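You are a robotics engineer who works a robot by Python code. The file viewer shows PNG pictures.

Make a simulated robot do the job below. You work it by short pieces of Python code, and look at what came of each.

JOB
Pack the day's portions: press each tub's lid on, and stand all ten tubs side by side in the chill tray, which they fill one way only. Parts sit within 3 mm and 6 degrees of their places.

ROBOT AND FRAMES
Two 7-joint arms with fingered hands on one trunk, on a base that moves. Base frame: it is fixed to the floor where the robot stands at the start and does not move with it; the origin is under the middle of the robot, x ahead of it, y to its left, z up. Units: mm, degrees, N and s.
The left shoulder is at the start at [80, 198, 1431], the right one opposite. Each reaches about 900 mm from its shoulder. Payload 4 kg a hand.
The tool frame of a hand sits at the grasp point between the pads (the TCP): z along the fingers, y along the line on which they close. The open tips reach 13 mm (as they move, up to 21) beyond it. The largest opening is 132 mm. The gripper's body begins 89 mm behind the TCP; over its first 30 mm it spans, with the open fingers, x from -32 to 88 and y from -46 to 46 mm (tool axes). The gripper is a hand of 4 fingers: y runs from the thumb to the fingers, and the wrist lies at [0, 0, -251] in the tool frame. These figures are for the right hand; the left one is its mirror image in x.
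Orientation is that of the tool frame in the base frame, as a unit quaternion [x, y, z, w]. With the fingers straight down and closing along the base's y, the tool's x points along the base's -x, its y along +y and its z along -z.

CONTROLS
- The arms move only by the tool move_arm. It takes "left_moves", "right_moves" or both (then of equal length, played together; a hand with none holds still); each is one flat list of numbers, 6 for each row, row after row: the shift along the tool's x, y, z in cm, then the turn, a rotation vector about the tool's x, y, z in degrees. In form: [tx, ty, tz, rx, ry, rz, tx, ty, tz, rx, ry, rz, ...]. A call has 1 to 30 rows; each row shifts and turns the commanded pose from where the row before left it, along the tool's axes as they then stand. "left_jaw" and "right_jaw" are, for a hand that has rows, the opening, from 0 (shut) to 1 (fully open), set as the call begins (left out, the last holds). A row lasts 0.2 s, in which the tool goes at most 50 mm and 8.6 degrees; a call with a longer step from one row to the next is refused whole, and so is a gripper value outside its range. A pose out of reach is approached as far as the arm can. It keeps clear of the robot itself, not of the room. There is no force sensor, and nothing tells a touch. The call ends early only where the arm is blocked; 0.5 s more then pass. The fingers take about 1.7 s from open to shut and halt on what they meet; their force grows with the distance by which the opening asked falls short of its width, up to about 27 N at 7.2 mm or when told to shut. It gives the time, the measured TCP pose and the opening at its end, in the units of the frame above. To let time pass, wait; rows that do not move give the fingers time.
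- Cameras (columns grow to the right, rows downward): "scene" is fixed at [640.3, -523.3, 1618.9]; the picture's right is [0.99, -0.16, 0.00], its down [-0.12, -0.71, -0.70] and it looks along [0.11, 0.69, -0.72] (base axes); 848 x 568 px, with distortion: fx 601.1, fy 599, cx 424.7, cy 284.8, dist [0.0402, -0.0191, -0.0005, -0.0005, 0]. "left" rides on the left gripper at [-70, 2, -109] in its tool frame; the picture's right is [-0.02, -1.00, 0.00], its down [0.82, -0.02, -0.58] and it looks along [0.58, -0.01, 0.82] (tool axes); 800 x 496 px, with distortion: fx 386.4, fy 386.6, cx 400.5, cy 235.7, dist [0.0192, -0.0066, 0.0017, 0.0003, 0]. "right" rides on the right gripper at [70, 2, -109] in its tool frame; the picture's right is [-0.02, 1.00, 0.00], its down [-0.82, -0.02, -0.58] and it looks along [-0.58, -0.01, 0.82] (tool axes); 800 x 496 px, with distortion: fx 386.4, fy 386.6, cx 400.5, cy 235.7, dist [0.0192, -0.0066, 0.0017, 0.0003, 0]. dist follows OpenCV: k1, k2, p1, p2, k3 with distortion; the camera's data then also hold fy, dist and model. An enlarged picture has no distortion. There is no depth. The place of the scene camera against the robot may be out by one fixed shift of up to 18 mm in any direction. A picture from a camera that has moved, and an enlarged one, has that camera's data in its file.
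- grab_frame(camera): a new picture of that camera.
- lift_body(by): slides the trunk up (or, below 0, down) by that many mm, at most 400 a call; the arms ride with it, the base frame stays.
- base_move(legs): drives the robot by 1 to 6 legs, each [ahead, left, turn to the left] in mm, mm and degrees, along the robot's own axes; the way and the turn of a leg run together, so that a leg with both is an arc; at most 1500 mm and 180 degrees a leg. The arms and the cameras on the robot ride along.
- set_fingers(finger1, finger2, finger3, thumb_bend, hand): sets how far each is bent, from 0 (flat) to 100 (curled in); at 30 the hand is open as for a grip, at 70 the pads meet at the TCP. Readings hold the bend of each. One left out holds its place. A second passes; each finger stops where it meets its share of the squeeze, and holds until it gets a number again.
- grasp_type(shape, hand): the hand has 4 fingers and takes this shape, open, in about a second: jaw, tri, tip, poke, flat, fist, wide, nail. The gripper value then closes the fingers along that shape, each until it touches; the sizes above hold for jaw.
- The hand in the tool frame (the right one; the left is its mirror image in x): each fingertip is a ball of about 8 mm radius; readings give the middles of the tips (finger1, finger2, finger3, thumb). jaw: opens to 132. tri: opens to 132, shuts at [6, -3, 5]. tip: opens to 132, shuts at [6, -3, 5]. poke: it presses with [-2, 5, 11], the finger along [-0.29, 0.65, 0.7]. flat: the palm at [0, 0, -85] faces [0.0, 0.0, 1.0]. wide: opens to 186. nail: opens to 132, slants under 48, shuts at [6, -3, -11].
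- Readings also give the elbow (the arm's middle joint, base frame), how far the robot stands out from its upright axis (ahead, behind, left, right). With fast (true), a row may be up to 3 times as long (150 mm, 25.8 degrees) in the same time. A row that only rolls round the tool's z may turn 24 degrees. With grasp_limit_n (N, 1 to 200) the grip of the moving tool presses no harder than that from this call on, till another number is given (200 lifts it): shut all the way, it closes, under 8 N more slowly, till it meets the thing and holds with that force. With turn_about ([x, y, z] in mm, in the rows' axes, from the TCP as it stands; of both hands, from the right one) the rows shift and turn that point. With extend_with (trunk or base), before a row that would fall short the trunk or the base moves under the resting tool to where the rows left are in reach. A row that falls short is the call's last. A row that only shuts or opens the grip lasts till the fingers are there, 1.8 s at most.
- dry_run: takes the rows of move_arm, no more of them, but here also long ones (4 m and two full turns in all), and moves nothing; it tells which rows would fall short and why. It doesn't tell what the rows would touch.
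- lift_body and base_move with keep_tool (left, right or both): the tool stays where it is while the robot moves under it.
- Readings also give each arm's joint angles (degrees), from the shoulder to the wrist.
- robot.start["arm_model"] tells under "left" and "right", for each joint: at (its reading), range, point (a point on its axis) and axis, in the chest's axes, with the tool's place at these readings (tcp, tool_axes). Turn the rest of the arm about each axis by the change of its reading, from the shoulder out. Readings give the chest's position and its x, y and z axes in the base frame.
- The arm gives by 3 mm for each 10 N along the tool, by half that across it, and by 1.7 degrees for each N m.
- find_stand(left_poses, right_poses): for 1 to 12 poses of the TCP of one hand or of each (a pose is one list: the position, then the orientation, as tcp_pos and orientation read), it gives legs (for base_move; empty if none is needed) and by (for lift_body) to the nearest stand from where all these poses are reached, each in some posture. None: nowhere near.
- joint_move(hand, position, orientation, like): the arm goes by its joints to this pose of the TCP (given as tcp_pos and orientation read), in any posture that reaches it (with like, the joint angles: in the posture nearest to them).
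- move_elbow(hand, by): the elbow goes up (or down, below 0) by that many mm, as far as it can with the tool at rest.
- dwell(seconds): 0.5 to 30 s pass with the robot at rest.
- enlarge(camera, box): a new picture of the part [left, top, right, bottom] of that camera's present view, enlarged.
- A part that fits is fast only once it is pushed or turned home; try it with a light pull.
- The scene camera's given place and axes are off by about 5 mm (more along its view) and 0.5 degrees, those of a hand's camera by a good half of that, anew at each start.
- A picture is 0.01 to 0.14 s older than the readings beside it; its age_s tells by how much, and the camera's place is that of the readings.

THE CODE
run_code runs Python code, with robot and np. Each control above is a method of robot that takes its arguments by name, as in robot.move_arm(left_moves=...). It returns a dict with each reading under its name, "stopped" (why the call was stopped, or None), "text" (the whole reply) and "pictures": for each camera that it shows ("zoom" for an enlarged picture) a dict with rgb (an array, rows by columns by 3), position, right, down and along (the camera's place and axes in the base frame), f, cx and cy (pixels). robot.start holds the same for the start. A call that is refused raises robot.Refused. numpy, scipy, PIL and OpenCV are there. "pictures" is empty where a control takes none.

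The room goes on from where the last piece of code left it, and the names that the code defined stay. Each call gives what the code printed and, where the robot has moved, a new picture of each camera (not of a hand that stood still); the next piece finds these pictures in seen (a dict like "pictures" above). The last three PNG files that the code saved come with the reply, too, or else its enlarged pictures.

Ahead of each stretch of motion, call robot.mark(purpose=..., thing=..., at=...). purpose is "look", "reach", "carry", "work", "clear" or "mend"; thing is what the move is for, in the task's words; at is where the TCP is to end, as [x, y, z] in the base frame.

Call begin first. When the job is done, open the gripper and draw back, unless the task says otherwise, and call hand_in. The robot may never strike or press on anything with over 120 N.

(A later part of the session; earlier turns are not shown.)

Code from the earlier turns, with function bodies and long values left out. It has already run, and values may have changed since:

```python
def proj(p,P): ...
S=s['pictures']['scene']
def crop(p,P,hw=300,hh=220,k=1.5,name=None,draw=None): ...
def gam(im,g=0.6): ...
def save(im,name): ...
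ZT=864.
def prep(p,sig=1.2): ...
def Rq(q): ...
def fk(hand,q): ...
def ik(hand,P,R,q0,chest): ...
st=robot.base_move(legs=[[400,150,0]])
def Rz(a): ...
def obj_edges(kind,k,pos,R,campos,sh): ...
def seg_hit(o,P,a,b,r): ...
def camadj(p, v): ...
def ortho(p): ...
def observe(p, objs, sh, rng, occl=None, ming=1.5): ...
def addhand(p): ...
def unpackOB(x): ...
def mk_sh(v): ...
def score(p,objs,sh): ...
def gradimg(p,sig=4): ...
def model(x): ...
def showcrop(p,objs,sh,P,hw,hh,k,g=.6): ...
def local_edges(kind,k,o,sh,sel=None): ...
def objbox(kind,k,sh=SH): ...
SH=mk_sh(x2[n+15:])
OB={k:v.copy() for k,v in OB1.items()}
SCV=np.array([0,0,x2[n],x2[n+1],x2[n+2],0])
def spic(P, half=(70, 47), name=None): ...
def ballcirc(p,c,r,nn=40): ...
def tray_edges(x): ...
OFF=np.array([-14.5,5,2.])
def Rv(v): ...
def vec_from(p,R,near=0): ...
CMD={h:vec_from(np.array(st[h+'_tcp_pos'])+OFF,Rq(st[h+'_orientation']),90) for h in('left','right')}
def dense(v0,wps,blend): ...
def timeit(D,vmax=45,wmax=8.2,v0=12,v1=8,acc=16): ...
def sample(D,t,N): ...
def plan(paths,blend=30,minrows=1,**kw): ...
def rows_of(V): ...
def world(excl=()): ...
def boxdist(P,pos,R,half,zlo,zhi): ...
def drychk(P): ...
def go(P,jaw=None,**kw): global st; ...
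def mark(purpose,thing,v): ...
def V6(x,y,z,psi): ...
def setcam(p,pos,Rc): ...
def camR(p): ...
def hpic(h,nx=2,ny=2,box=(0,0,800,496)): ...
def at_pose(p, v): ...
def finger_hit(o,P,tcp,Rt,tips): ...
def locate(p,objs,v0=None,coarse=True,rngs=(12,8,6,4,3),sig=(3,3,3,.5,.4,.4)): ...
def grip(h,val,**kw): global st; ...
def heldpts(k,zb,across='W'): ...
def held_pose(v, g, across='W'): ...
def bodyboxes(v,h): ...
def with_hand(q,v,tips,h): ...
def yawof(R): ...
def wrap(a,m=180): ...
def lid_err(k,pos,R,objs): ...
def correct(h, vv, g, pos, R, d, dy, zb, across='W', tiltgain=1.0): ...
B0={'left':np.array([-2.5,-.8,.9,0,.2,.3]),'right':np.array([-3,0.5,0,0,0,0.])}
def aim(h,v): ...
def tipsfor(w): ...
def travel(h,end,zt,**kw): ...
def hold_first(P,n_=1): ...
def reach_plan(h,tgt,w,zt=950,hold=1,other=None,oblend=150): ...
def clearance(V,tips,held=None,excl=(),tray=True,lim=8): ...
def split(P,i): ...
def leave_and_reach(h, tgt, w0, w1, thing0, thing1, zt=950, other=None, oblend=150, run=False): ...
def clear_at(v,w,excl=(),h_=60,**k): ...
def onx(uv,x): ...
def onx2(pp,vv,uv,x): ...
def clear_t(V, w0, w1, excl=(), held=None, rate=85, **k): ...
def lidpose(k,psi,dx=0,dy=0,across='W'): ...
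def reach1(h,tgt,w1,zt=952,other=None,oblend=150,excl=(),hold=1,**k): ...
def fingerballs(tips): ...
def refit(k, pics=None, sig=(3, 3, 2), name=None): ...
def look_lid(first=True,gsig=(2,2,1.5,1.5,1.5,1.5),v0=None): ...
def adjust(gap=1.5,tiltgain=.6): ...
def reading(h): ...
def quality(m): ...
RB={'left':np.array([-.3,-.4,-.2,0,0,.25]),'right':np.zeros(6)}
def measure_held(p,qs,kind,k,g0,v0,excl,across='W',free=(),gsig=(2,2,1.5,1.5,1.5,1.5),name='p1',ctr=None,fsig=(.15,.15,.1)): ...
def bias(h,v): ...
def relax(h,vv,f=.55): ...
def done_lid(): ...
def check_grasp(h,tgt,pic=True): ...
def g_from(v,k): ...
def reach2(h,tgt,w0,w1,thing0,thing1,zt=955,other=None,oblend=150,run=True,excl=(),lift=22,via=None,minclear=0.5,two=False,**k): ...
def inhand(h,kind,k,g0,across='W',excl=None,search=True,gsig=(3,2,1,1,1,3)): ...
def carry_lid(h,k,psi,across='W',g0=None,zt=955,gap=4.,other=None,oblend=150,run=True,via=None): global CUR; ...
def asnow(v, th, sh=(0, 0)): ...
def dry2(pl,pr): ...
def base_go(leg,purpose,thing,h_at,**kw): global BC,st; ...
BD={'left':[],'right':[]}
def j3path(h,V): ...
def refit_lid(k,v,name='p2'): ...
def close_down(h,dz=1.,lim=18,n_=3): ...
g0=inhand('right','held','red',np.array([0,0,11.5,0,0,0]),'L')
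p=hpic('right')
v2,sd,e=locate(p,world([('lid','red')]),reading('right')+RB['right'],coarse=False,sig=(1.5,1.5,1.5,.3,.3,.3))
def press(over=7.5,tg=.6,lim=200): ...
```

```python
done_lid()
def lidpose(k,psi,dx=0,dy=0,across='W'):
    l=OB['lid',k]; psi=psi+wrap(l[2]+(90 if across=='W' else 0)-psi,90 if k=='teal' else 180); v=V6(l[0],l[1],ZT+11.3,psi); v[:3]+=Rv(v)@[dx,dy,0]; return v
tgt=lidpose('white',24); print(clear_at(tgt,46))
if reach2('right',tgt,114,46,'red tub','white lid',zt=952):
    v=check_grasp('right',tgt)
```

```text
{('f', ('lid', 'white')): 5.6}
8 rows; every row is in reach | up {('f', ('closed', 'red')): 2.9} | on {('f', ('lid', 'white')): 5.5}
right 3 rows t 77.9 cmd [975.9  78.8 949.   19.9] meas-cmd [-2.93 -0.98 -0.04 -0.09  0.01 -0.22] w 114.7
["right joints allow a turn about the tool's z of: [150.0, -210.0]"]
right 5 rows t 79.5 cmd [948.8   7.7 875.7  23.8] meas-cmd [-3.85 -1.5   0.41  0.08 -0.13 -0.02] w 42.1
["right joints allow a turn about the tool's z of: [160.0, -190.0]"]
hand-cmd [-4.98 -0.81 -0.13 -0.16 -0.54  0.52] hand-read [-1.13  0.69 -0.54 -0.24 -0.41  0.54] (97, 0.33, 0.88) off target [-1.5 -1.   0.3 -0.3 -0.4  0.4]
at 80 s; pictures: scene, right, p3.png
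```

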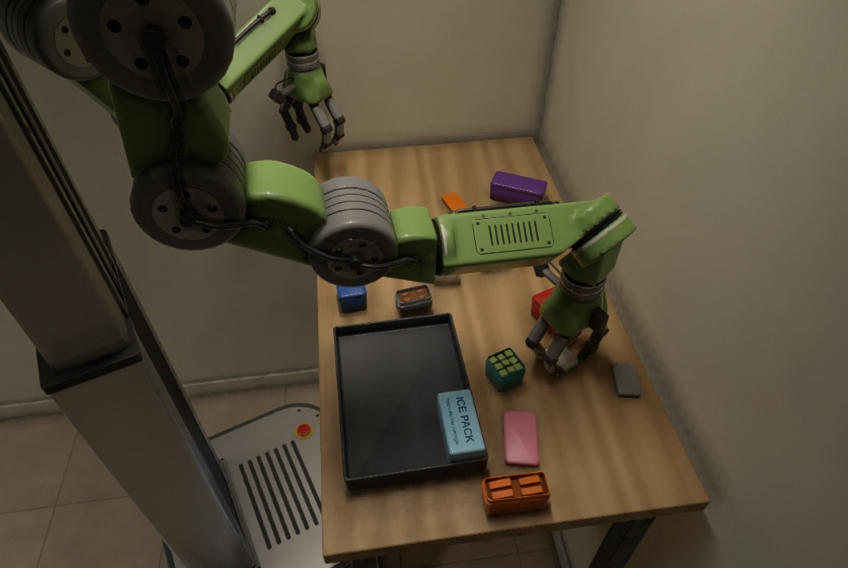

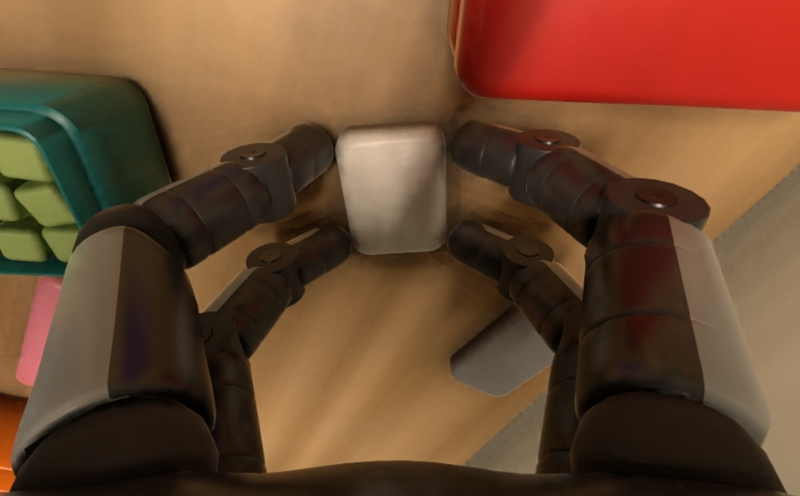

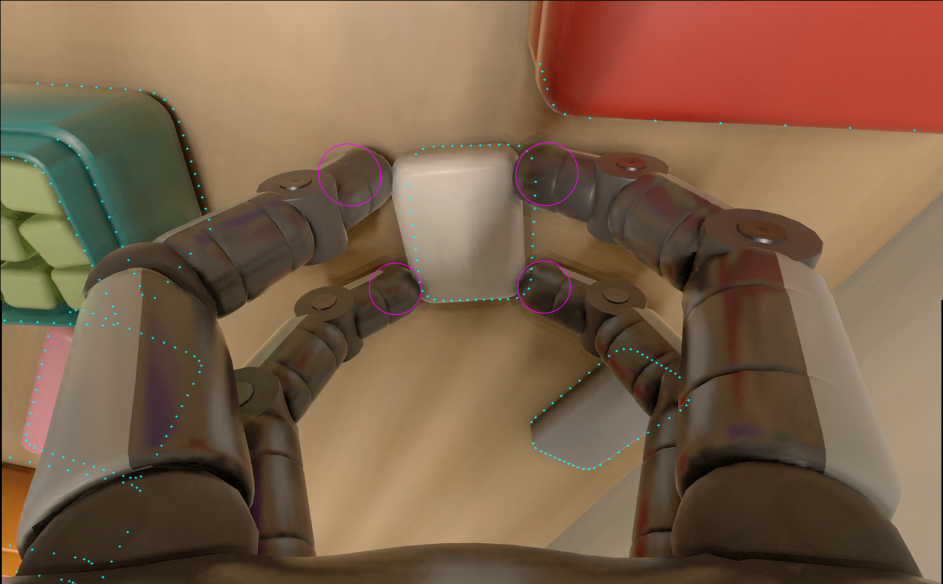

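```python
print(st['right_fingertips'],st['right_bend'])
r=robot.grab_frame(camera='right'); print(r['text'][:600])
g0=inhand('right','lid','white',np.array([0,0,11.5,0,0,0]))
```

```text
[[18.2, 21.3, 2.7], [-18.2, 22.8, 2.7], [-18.6, -23.0, 4.0], [18.8, -30.4, 4.2]] [62.0, 61.0, 61.0, 55.0]
taken
in hand [ 1.33 -0.39 10.51  0.02  0.75 -3.01] (35, 0.13, 1.0)
at 80 s; pictures: p3.png
```

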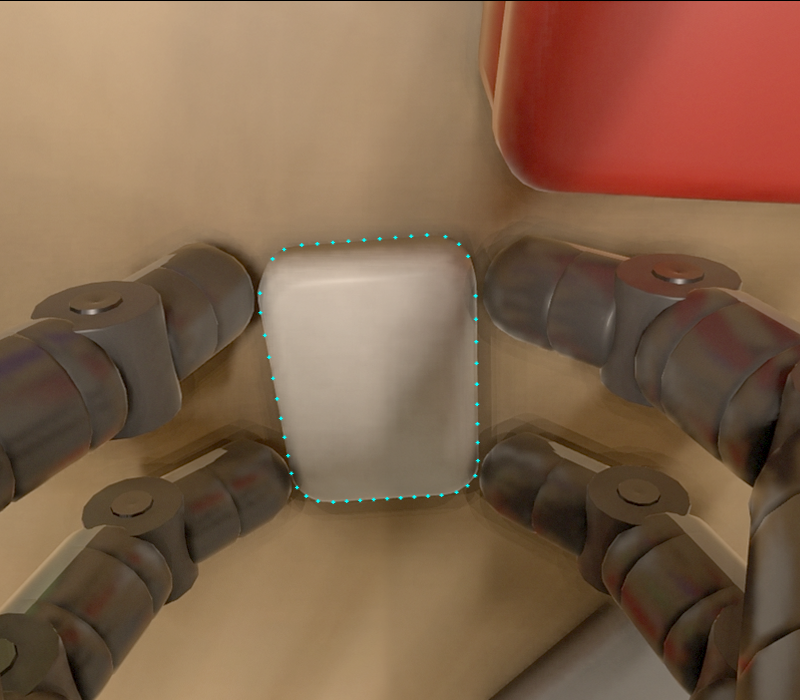

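```python
BD['right'].pop()
grip('right',0,grasp_limit_n=18)
g0=inhand('right','held','white',g0*[1,0,1,0,0,.5]); g0[3:5]=0
if carry_lid('right','white',85,'W',g0=g0,zt=955,gap=4.5):
    print(st['right_fingertips'])
    if st['right_gripper_width']>22: look_lid()
```

```text
t 81.1 w 29.9 [[18.0, 24.0, 4.9], [-18.0, 22.8, 4.5], [-18.1, -22.3, 5.1], [17.2, -21.2, 5.7]] None
in hand [ 1.28  1.88 10.33  0.01  0.64  1.64] (33, 0.06, 0.97)
13 rows; every row is in reach {('f', ('tub', 'white')): 1.3, ('h', ('tub', 'white')): 3.0}
right 13 rows t 84.1 cmd [802.1 204.8 920.4  86.4] meas-cmd [-3.93  1.59 -0.37  0.07 -0.21  0.14] w 29.6
["right joints allow a turn about the tool's z of: [190.0, -170.0]"]
[[18.0, 24.0, 4.9], [-18.0, 22.8, 4.5], [-17.9, -21.5, 3.6], [17.2, -21.2, 5.7]]
scores [(101, 0.0), (101, 0.1), (100, 0.6), (100, 0.4), (98, 0.4), (96, 1.6), (80, 2.6), (79, 2.4)]
hand-cmd [-2.02 -0.41 -1.43 -0.01 -0.27 -0.05] hand-read [ 1.92 -2.   -1.05 -0.08 -0.07 -0.19] g [ 1.48  1.95  9.66 -0.81  2.29  1.6 ] free [-0.05  0.02  0.01] (280, 0.29, 0.96) sd [0.14 0.13 0.25]
to go: xy [-1.29  0.83] lid bottom over table 45.27 yaw 0.11 tilt [ 2.03 -0.81]
at 84 s; pictures: scene, right, p3.png, p1.png, p2.png
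```

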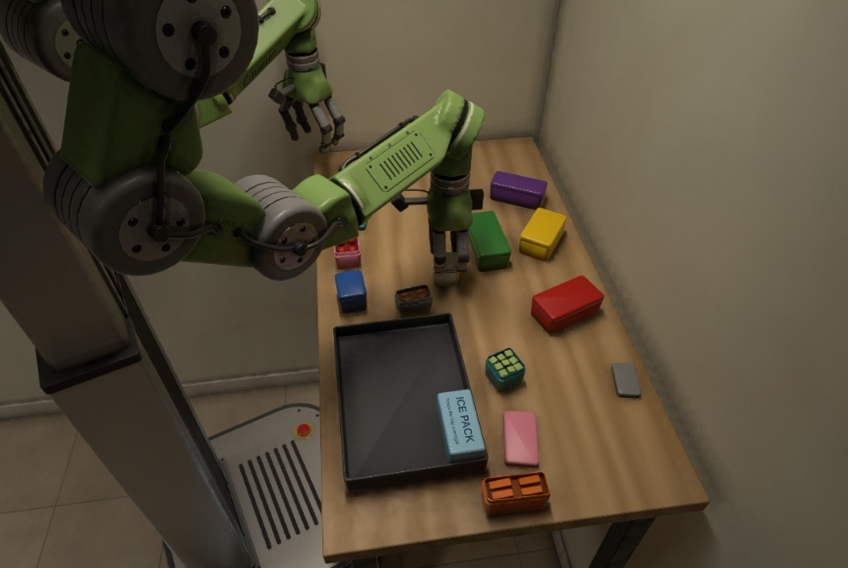

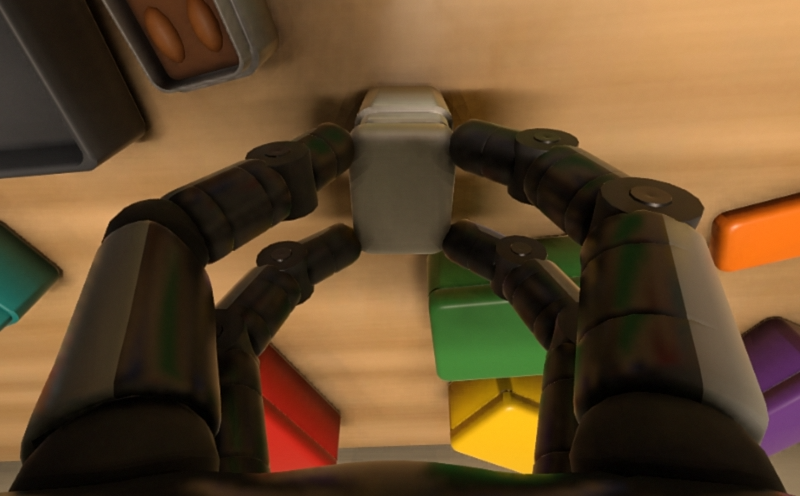

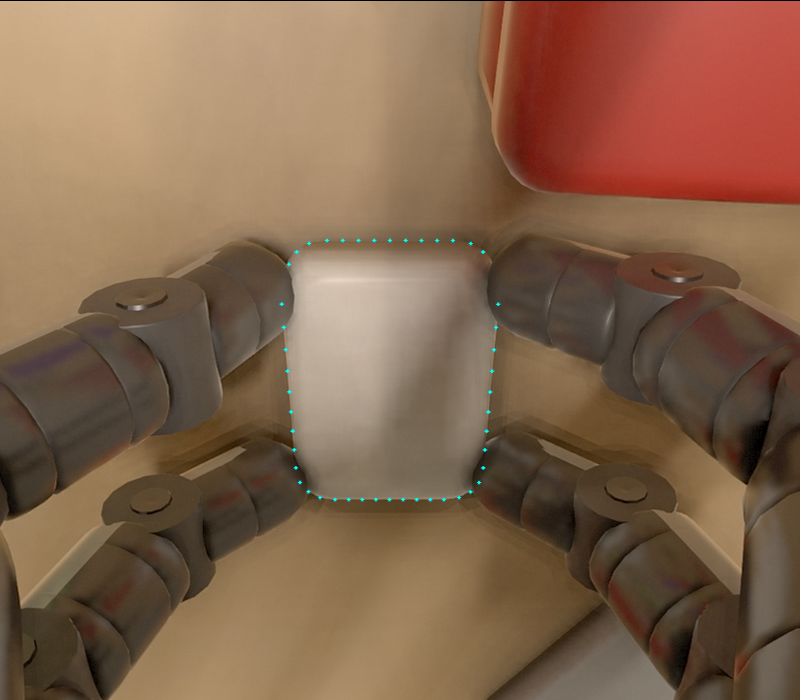

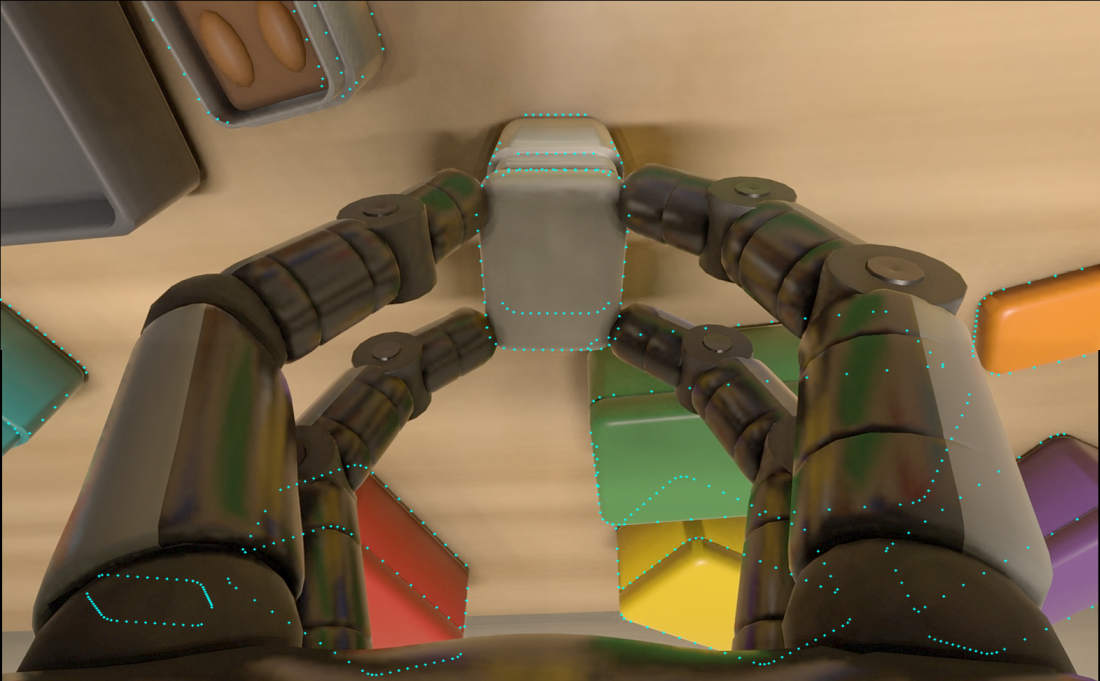

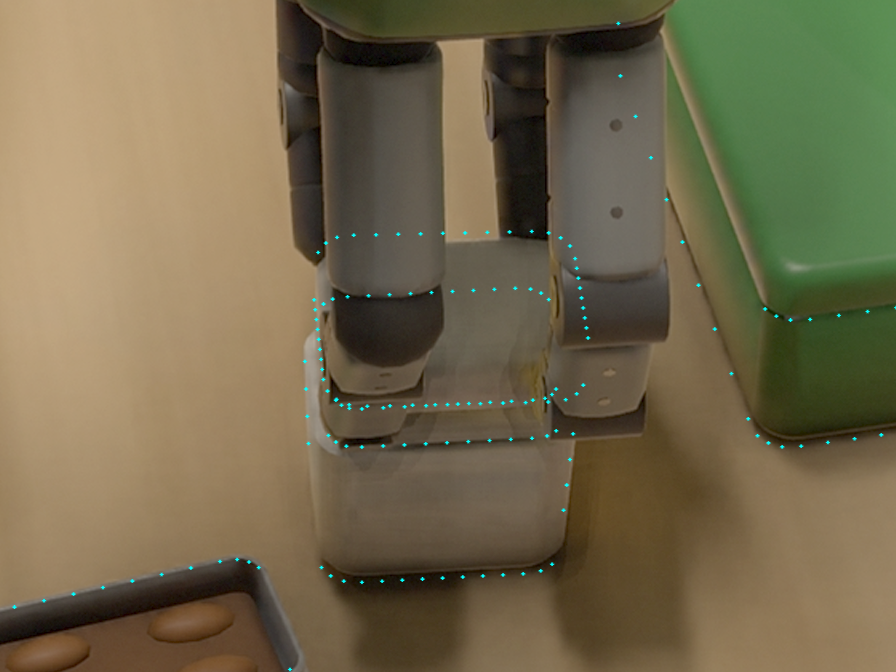

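```python
def finger_hit(o,P,tcp,Rt,tips):
    out=np.zeros(len(P),bool); F=fingerballs(tips).reshape(-1,6,4); W_=lambda a:tcp+Rt@a
    for f in F:
        base=np.array([f[0,0],np.sign(f[0,1])*33,-88])
        out|=seg_hit(o,P,W_(f[0,:3]),W_(f[2,:3]),(9.,11.5))|seg_hit(o,P,W_(f[2,:3]),W_(f[5,:3]),(11.5,12.5))|seg_hit(o,P,W_(f[5,:3]),W_(base),(13,13.5))
    return out
def bodyboxes(v,h):
    Rt=Rv(v); sx=1 if h=='right' else -1
    return [(v[:3],Rt,(38,48),-330,-84),(v[:3]+Rt@[sx*55,0,0],Rt,(30,14),-128,-97)]
BD['right'].pop(); CUR['g']=np.array([1.2,1.9,11,0,0,1.6]); look_lid(gsig=(1.5,1,1,.8,.8,1))
```

```text
scores [(110, 0.0), (110, 0.0), (110, 0.0), (110, 0.6), (109, 0.6), (108, 1.3), (91, 1.5), (86, 1.5)]
hand-cmd [-2.05 -0.34 -1.19 -0.08 -0.18  0.04] hand-read [ 1.88 -1.93 -0.81 -0.15  0.02 -0.1 ] g [ 0.65  1.64 11.27 -0.21  0.43  1.66] free [-0.03  0.08  0.01] (314, 0.26, 0.93) sd [0.13 0.1  0.15]
to go: xy [-2.04  1.16] lid bottom over table 43.91 yaw 0.25 tilt [ 0.32 -0.15]
at 84 s; pictures: p1.png, p2.png
```

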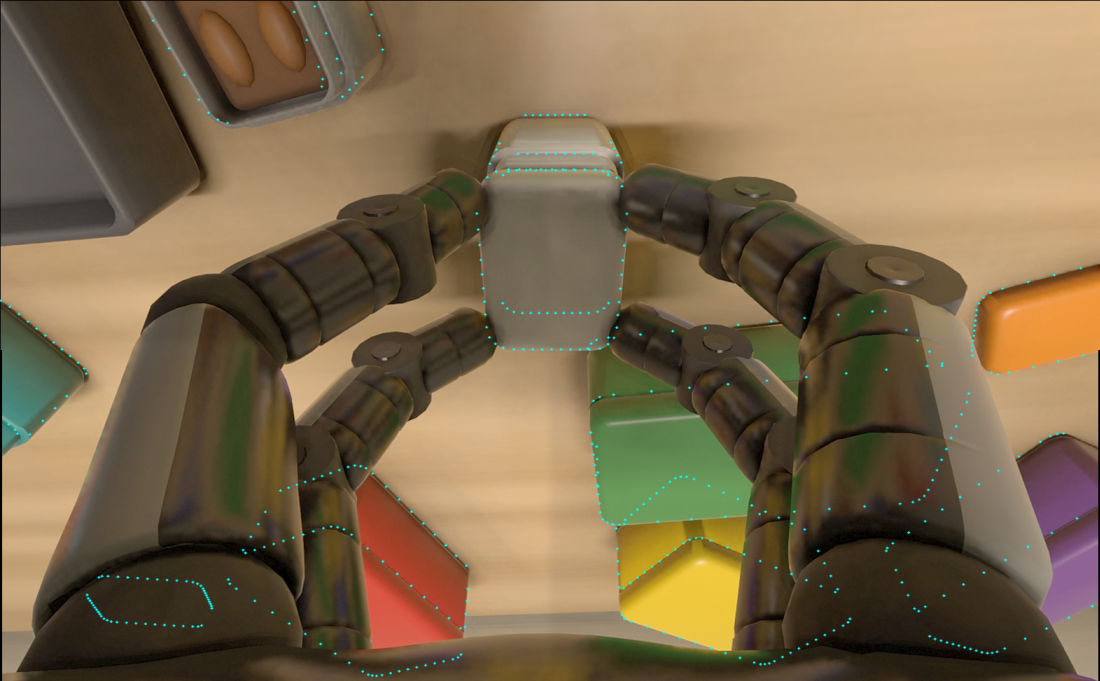

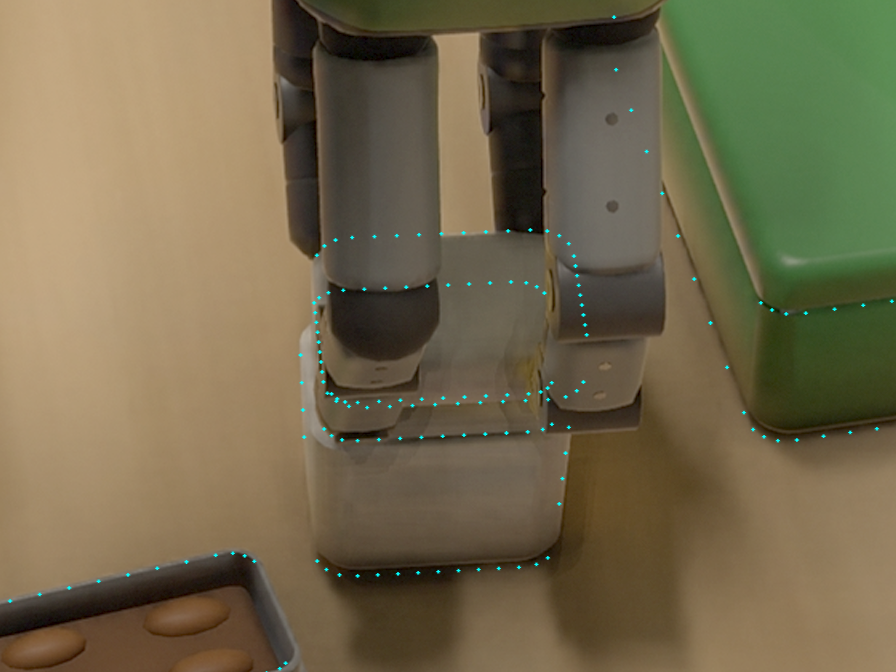

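```python
press()
```

```text
step [ -1.81   1.03 -17.68   0.25  -0.09  -0.19]
right 9 rows t 86.3 cmd [800.3 205.8 908.7  86.6] meas-cmd [-3.03  0.96  0.    0.05 -0.02 -0.13] w 29.3
["right joints allow a turn about the tool's z of: [190.0, -170.0]"]
scores [(102, 0.0), (101, 0.8), (101, 0.2), (100, 0.4), (100, 0.4), (99, 0.4), (94, 1.2), (90, 1.9)]
hand-cmd [-3.62  0.39  0.54  0.11  0.05 -0.26] hand-read [-0.59 -0.57  0.53  0.06  0.07 -0.12] g [ 0.83  1.7  10.83 -0.02  1.7   1.64] free [-0.36 -0.03  0.07] (283, 0.25, 0.96) sd [0.14 0.11 0.16]
to go: xy [ 1.11 -0.81] lid bottom over table 34.4 yaw -0.15 tilt [ 1.11 -0.19]
at 86 s; pictures: scene, right, p1.png, p2.png
```

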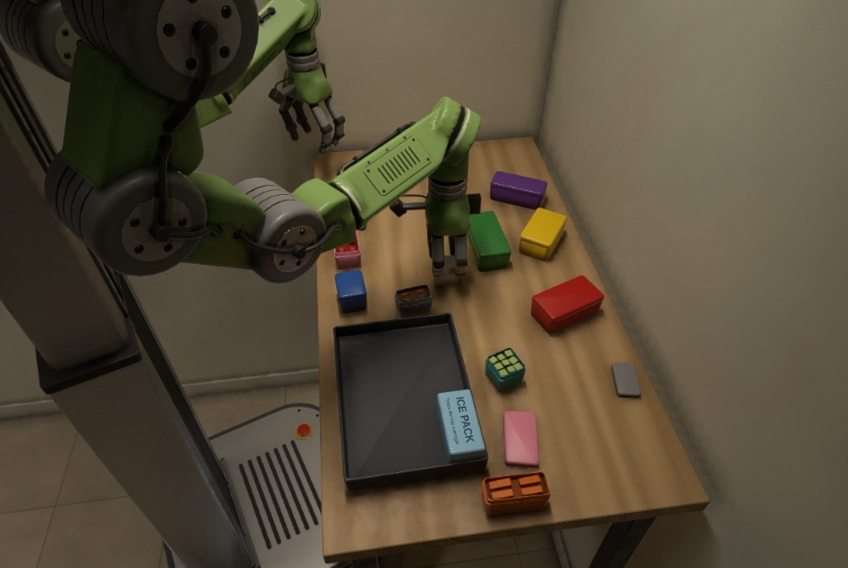

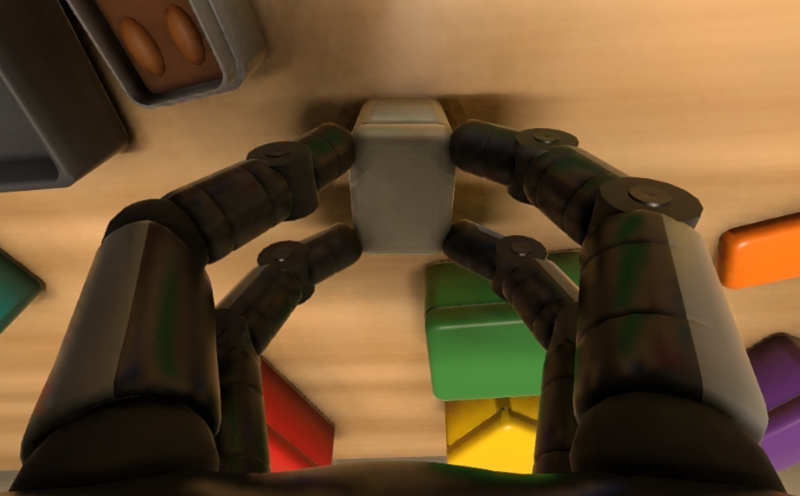

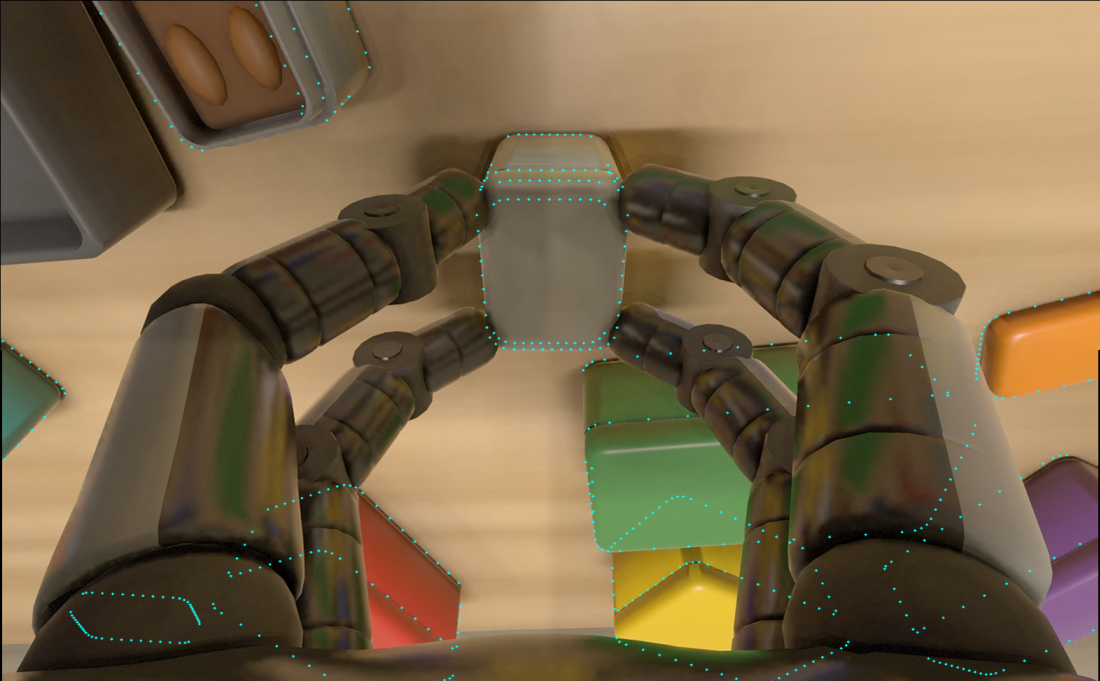

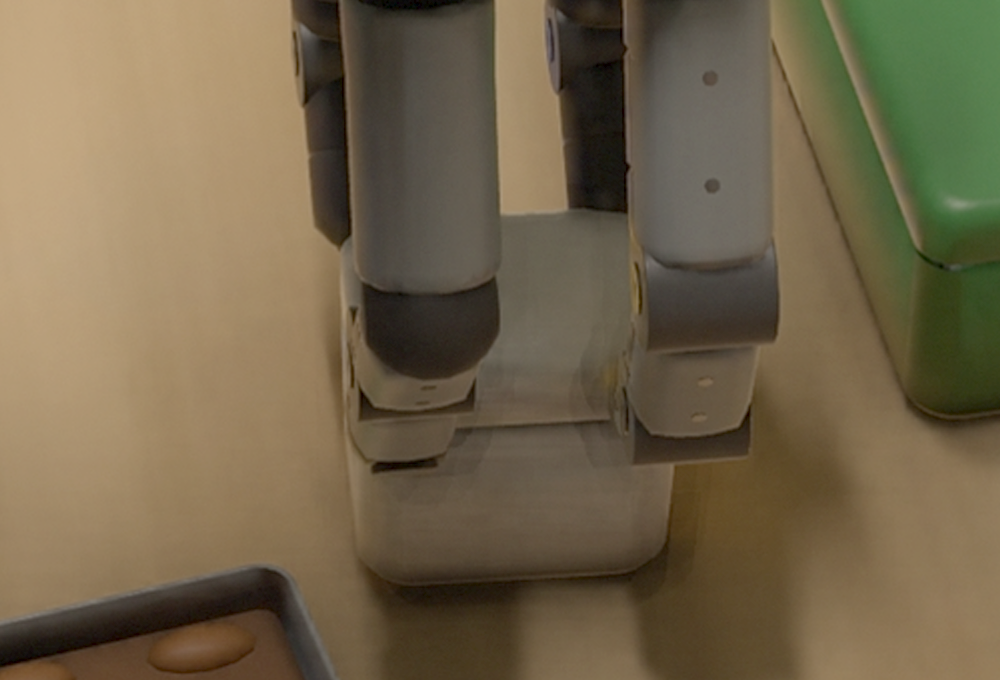

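```python
done_lid()
def timeit(D,vmax=45,wmax=8.2,v0=12,v1=8,acc=16,dec=6):
    dp=np.linalg.norm(np.diff(D[:,:3],axis=0),axis=1); dw=np.linalg.norm(np.diff(D[:,3:],axis=0),axis=1)
    e=np.maximum(dp,dw*vmax/wmax); s_=np.r_[0,np.cumsum(e)]; m=(s_[1:]+s_[:-1])/2
    v=np.minimum(vmax,np.minimum(np.sqrt(v0**2+2*acc*m),np.sqrt((v1*.3)**2+2*dec*(s_[-1]-m))))
    return np.r_[0,np.cumsum(e/v)]
B0['right']=np.array([-3.5,0.1,-.4,.05,-.15,.1])
def bias(h,v):
    w=[7.];b=[B0[h]]
    for c,d in BD[h]: w.append(1/(.8+(np.linalg.norm(c[:2]-v[:2])/130)**2)); b.append(d)
    return np.average(b,axis=0,weights=w)
def relax(h,vv,f=.8): return (bias(h,CMD[h])-(vv-CMD[h]))*f*[1,1,1,0,0,0]
def lidpose(k,psi,dx=0,dy=0,across='W'):
    l=OB['lid',k]; psi=psi+wrap(l[2]+(90 if across=='W' else 0)-psi,90 if k=='teal' else 180); v=V6(l[0],l[1],ZT+11.7,psi); v[:3]+=Rv(v)@[dx,dy,0]; return v
tgt=lidpose('gray',168,0,19); print(tgt,clear_at(tgt,82))
F=fingerballs(tipsfor(82)); print('farthest x',((tgt[:3]+F[:,:3]@Rv(tgt).T)[:,0]+F[:,3]).max())
if reach2('right',tgt,44,82,'white tub','gray lid',zt=955):
    refit('white',name='p2'); v=check_grasp('right',tgt); print(st['right_fingertips'])
```

```text
[1006.18  -45.86  875.7   167.8     0.      0.  ] {('f', ('lid', 'gray')): 4.6}
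farthest x 1076.9568933754658
18 rows; every row is in reach {('f', ('closed', 'white')): 5.7, ('f', ('tub', 'gray')): 7.9, ('f', ('lid', 'gray')): 4.6}
right 18 rows t 91.4 cmd [1009.6  -45.9  876.1  167.7] meas-cmd [-0.93 -0.27  0.68  0.03 -0.06  0.17] w 80.9
["right joints allow a turn about the tool's z of: [310.0, -30.0]"]
refit white [-2.67 -1.58 -0.93] [0.17 0.33 1.17] (60, 0.04, 0.95)
hand-cmd [-0.66  1.23 -1.04 -0.23  0.24  0.29] hand-read [ 0.27  1.5  -1.73 -0.26  0.3   0.12] (65, 0.31, 1.0) off target [ 2.8  1.2 -0.6 -0.3  0.4  0.2]
[[18.5, 48.8, 5.2], [-18.2, 49.5, 4.6], [-18.6, -49.0, 5.4], [19.4, -49.1, 5.4]]
at 91 s; pictures: scene, right, p2.png, p3.png
```

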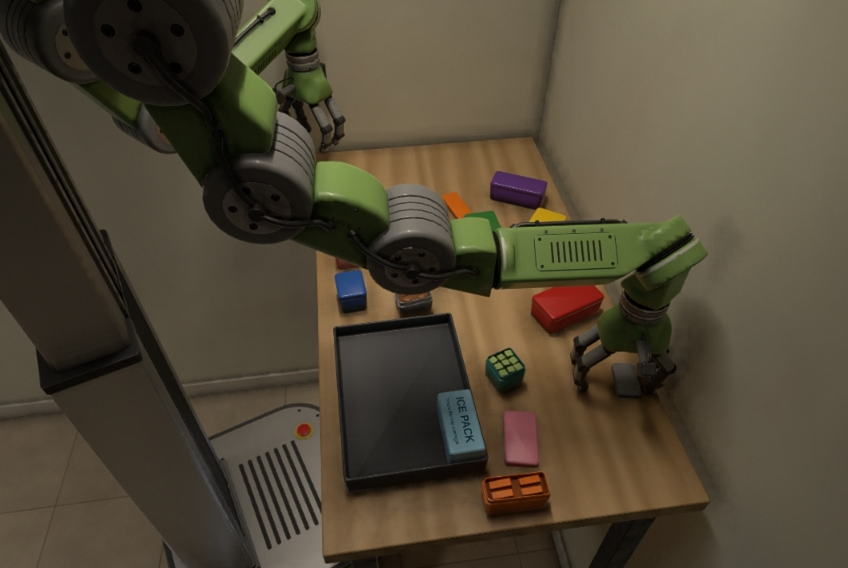

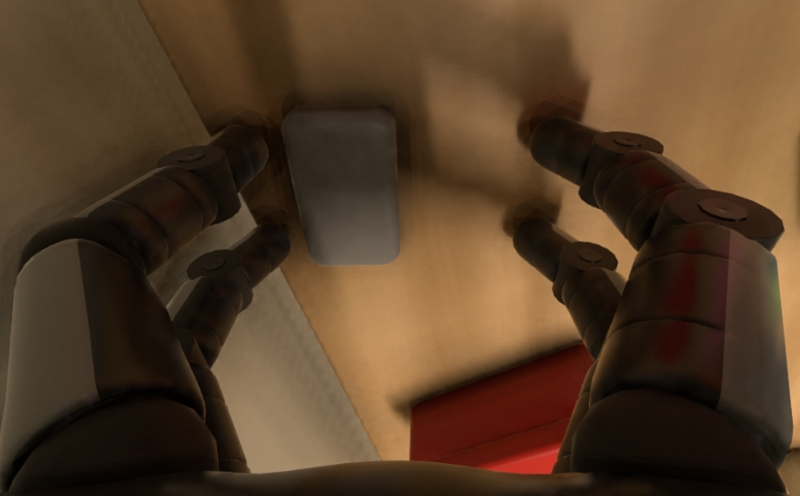

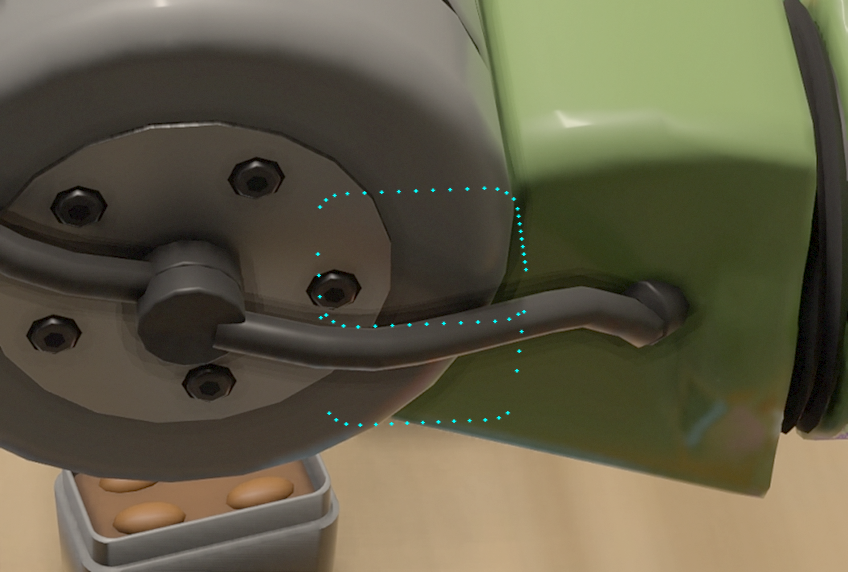

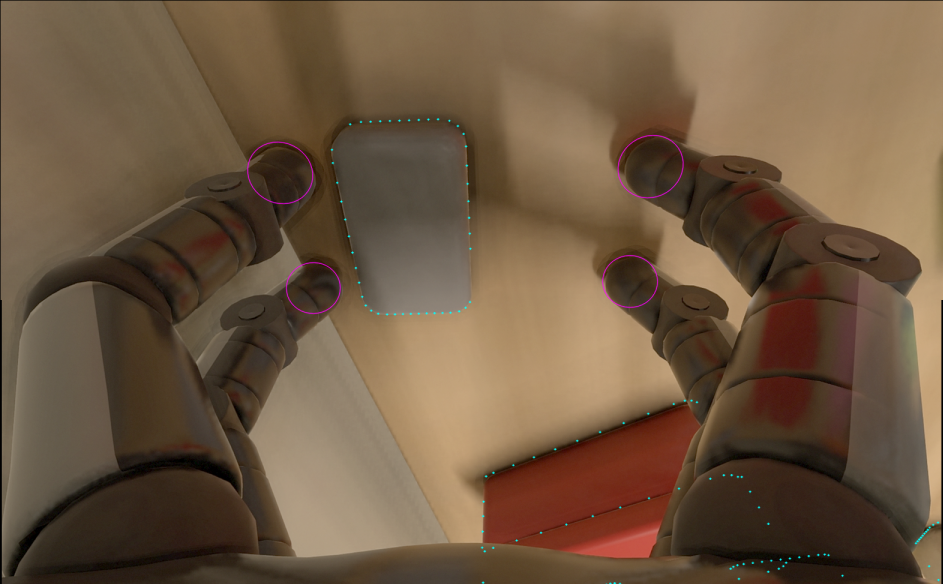

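```python
OB['tub','white']-=np.array([-2.67,-1.58,-0.93])
def armcaps():
    out=[]; hd=st['robot x, y, heading'][2]; ch=np.array(st['chest position'])+OFF
    for h in CMD:
        t,Rr,pts=fk(h,st[h+'_joint angles']); W_=lambda a:ch+Rz(hd)@a; pts=[W_(a) for a in pts]; tcp=W_(t)
        out+=[(pts[0],pts[1],(95,95)),(pts[1],pts[2],(95,85)),(pts[2],pts[3],(85,80)),(pts[3],pts[5],(75,62)),(pts[5],pts[5]+[0,0,30],(75,70)),(pts[5],tcp+[0,0,150],(60,45))]
    return out
_observe=observe if '_observe' not in globals() else _observe
def observe(p,objs,sh,rng,occl=None,ming=1.5):
    out=_observe(p,objs,sh,rng,occl,ming)
    if 'caps' in p:
        o=np.array(p['position'])
        for i,(ob,oj) in enumerate(zip(out,objs)):
            if ob is None: continue
            P_=obj_edges(*oj,o,sh)[0][ob[0]]; m=np.ones(len(P_),bool)
            for a,b,r_ in p['caps']: m&=~seg_hit(o,P_,a,b,r_)
            out[i]=tuple(x[m] for x in ob) if m.sum()>=3 else None
    return out
def spic(P,half=(70,47),name=None):
    S_=camadj(ortho(dict(S)),SCV); u,v=proj(S_,P)[0]
    box=[int(max(0,u-half[0])),int(max(0,v-half[1])),int(min(848,u+half[0])),int(min(568,v+half[1]))]
    p=robot.enlarge(camera='scene',box=box)['pictures']['zoom']; p=prep(camadj(ortho(p),SCV),1.3); p['caps']=armcaps(); return p
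g0=g_from(v,'gray'); g0[1]=0.5
grip('right',0,grasp_limit_n=18)
g0=inhand('right','held','gray',g0); g0[3:5]=0
```

```text
t 93.3 w 40.8 [[18.2, 31.3, 4.9], [-17.7, 31.4, 5.4], [-17.6, -28.0, 5.5], [19.2, -24.6, 5.3]] None
in hand [ 2.09 -0.04  9.85 -0.94  1.06  4.33] (46, 0.47, 0.87)
at 93 s; pictures: scene, right, p3.png
```

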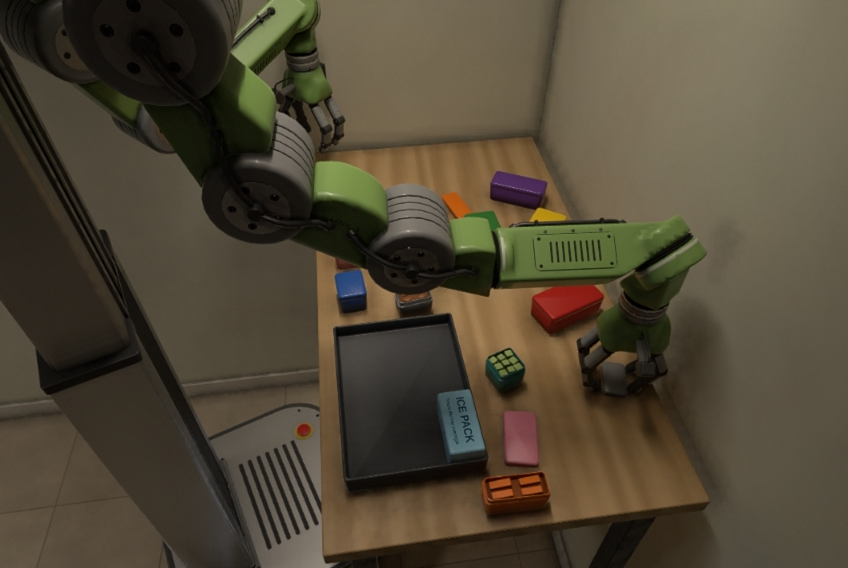

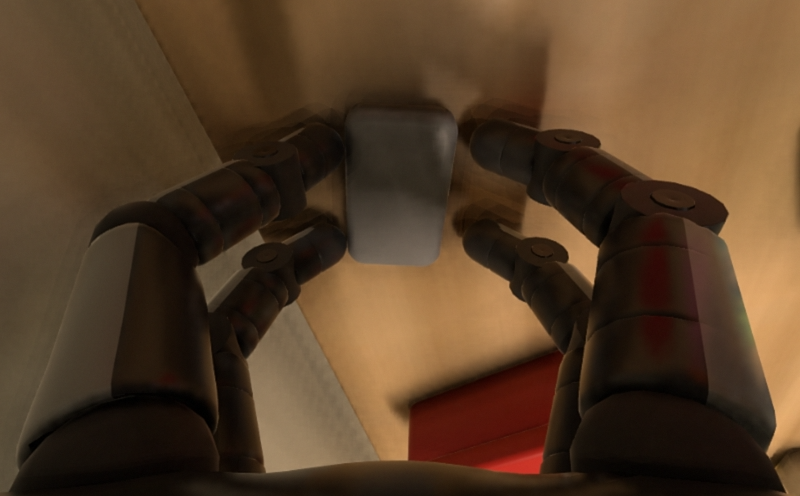

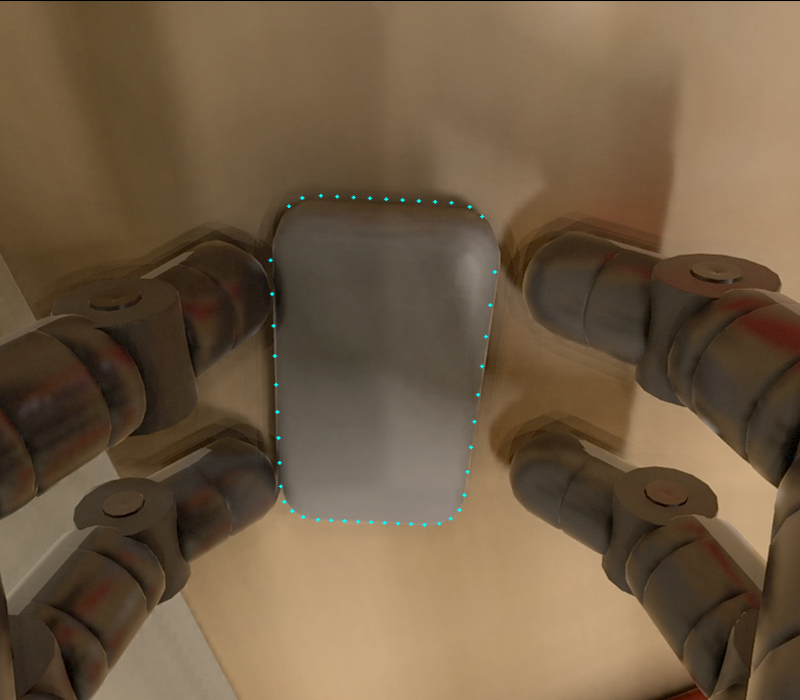

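```python
close_down('right',-0.7,22,n_=3)
g0=inhand('right','held','gray',np.array([2,0.5,11,0,0,2.])); g0[3:5]=0
```

```text
right 4 rows t 94.5 cmd [1009.6  -45.9  876.8  167.7] meas-cmd [-3.13 -0.17 -0.22  0.03 -0.06  0.17] w 30.1
["right joints allow a turn about the tool's z of: [310.0, -30.0]"]
[[17.4, 24.9, 4.6], [-17.0, 24.3, 3.8], [-18.0, -20.9, 4.3], [19.3, -18.5, 4.0]]
in hand [ 0.9   3.24 10.05 -0.35  1.19  2.35] (37, 0.28, 1.0)
at 95 s; pictures: scene, right, p3.png
```

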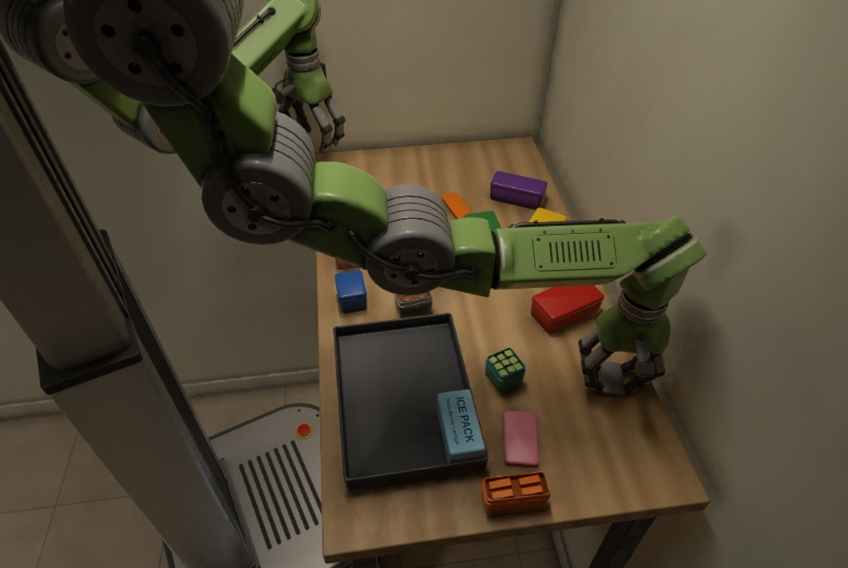

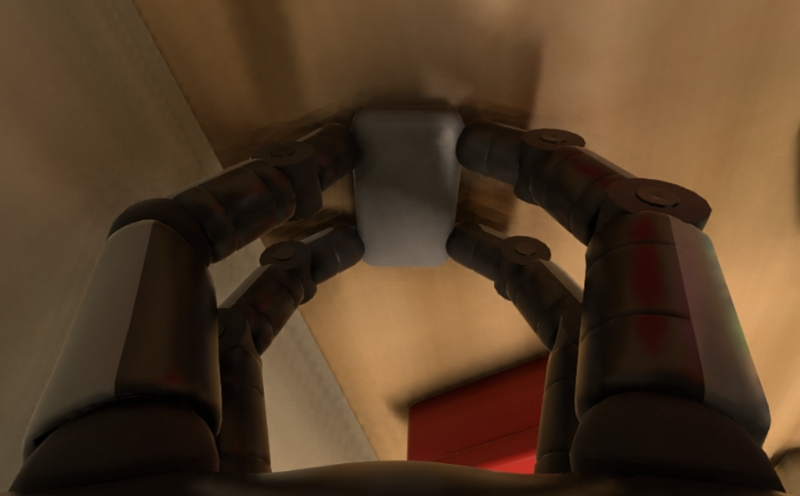

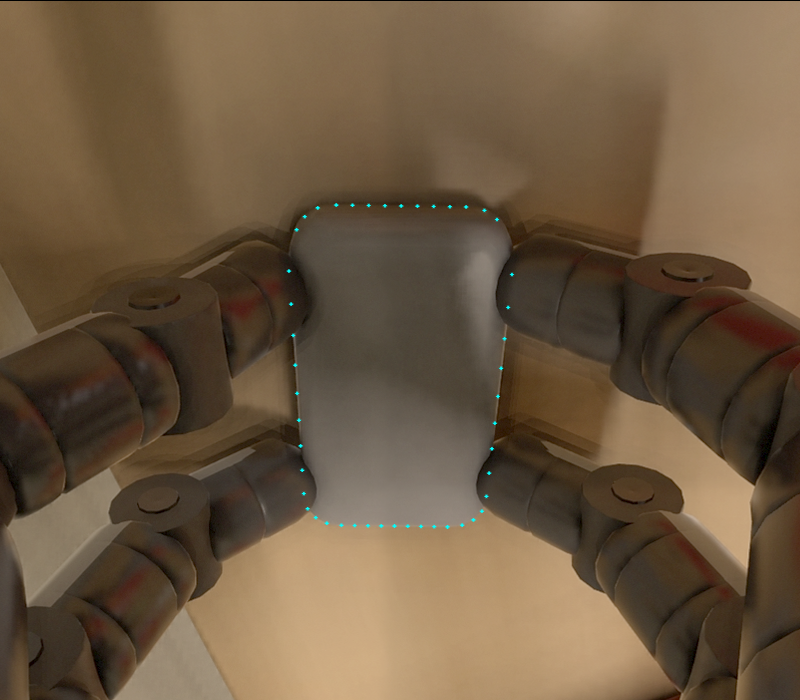

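```python
g0[2]=11.0
def margin(h,V):
    # rearmost reach of the upper-arm housing where it overlaps the column sideways (good: above -88)
    hd=st['robot x, y, heading'][2]; q=np.array(st[h+'_joint angles']); ch=np.array(st['chest position'])+OFF; out=[]
    for v in V[::2].tolist()+[V[-1]]:
        v=np.array(v); q,e=ik(h,Rz(-hd)@(v[:3]-ch),Rz(-hd)@Rv(v),q,np.zeros(3)); pts=fk(h,q)[2]; a=np.radians(q[0]); m=0
        for c in pts[2:4]:
            if abs(c[1])-55*(np.cos(a)+abs(np.sin(a)))<165: m=min(m,c[0]-55*(np.cos(a)+abs(np.sin(a))))
        out.append((m,q[6],e,q[5]))
    o=np.array(out); return dict(rear=int(o[:,0].min()),j7=(int(o[:,1].min()),int(o[:,1].max())),short=round(float(o[:,2].max()),1),j6=int(o[:,3].min()))
print(margin('right',np.array([CMD['right'],V6(735,144,955,98),V6(735,144,905,98)])[[0,0,1,1,2]]))
if carry_lid('right','gray',98,'W',g0=g0,zt=950,gap=4.5):
    print(st['right_fingertips'])
    if st['right_gripper_width']>22: look_lid(gsig=(1.5,1,1,.8,.8,1))
```

```text
{'rear': -110, 'j7': (-137, -18), 'short': 0.0, 'j6': -125}
15 rows; every row is in reach {('f', ('tub', 'gray')): 1.9, ('h', ('tub', 'gray')): 3.0}
right 15 rows t 97.8 cmd [737.1 141.2 921.2 100.3] meas-cmd [-3.51 -0.61 -0.03  0.16 -0.04  0.11] w 29.4
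["right joints allow a turn about the tool's z of: [200.0, -160.0]"]
[[17.4, 24.9, 4.6], [-17.0, 24.3, 3.8], [-18.0, -20.9, 4.3], [19.3, -18.5, 4.0]]
scores [(108, 0.0), (106, 0.4), (106, 0.5), (106, 0.5), (106, 0.5), (106, 0.4), (106, 0.4), (106, 0.5)]
hand-cmd [-2.97 -0.64 -1.51  0.11 -0.01 -0.15] hand-read [ 0.54 -0.04 -1.48 -0.05  0.02 -0.26] g [ 0.5   3.24 10.97  0.15 -0.06  2.27] free [-0.04  0.05  0.  ] (296, 0.2, 0.98) sd [0.14 0.18 0.25]
to go: xy [-0.85  0.67] lid bottom over table 44.76 yaw -0.15 tilt [-0.33  0.01]
at 98 s; pictures: scene, right, p1.png, p2.png
```

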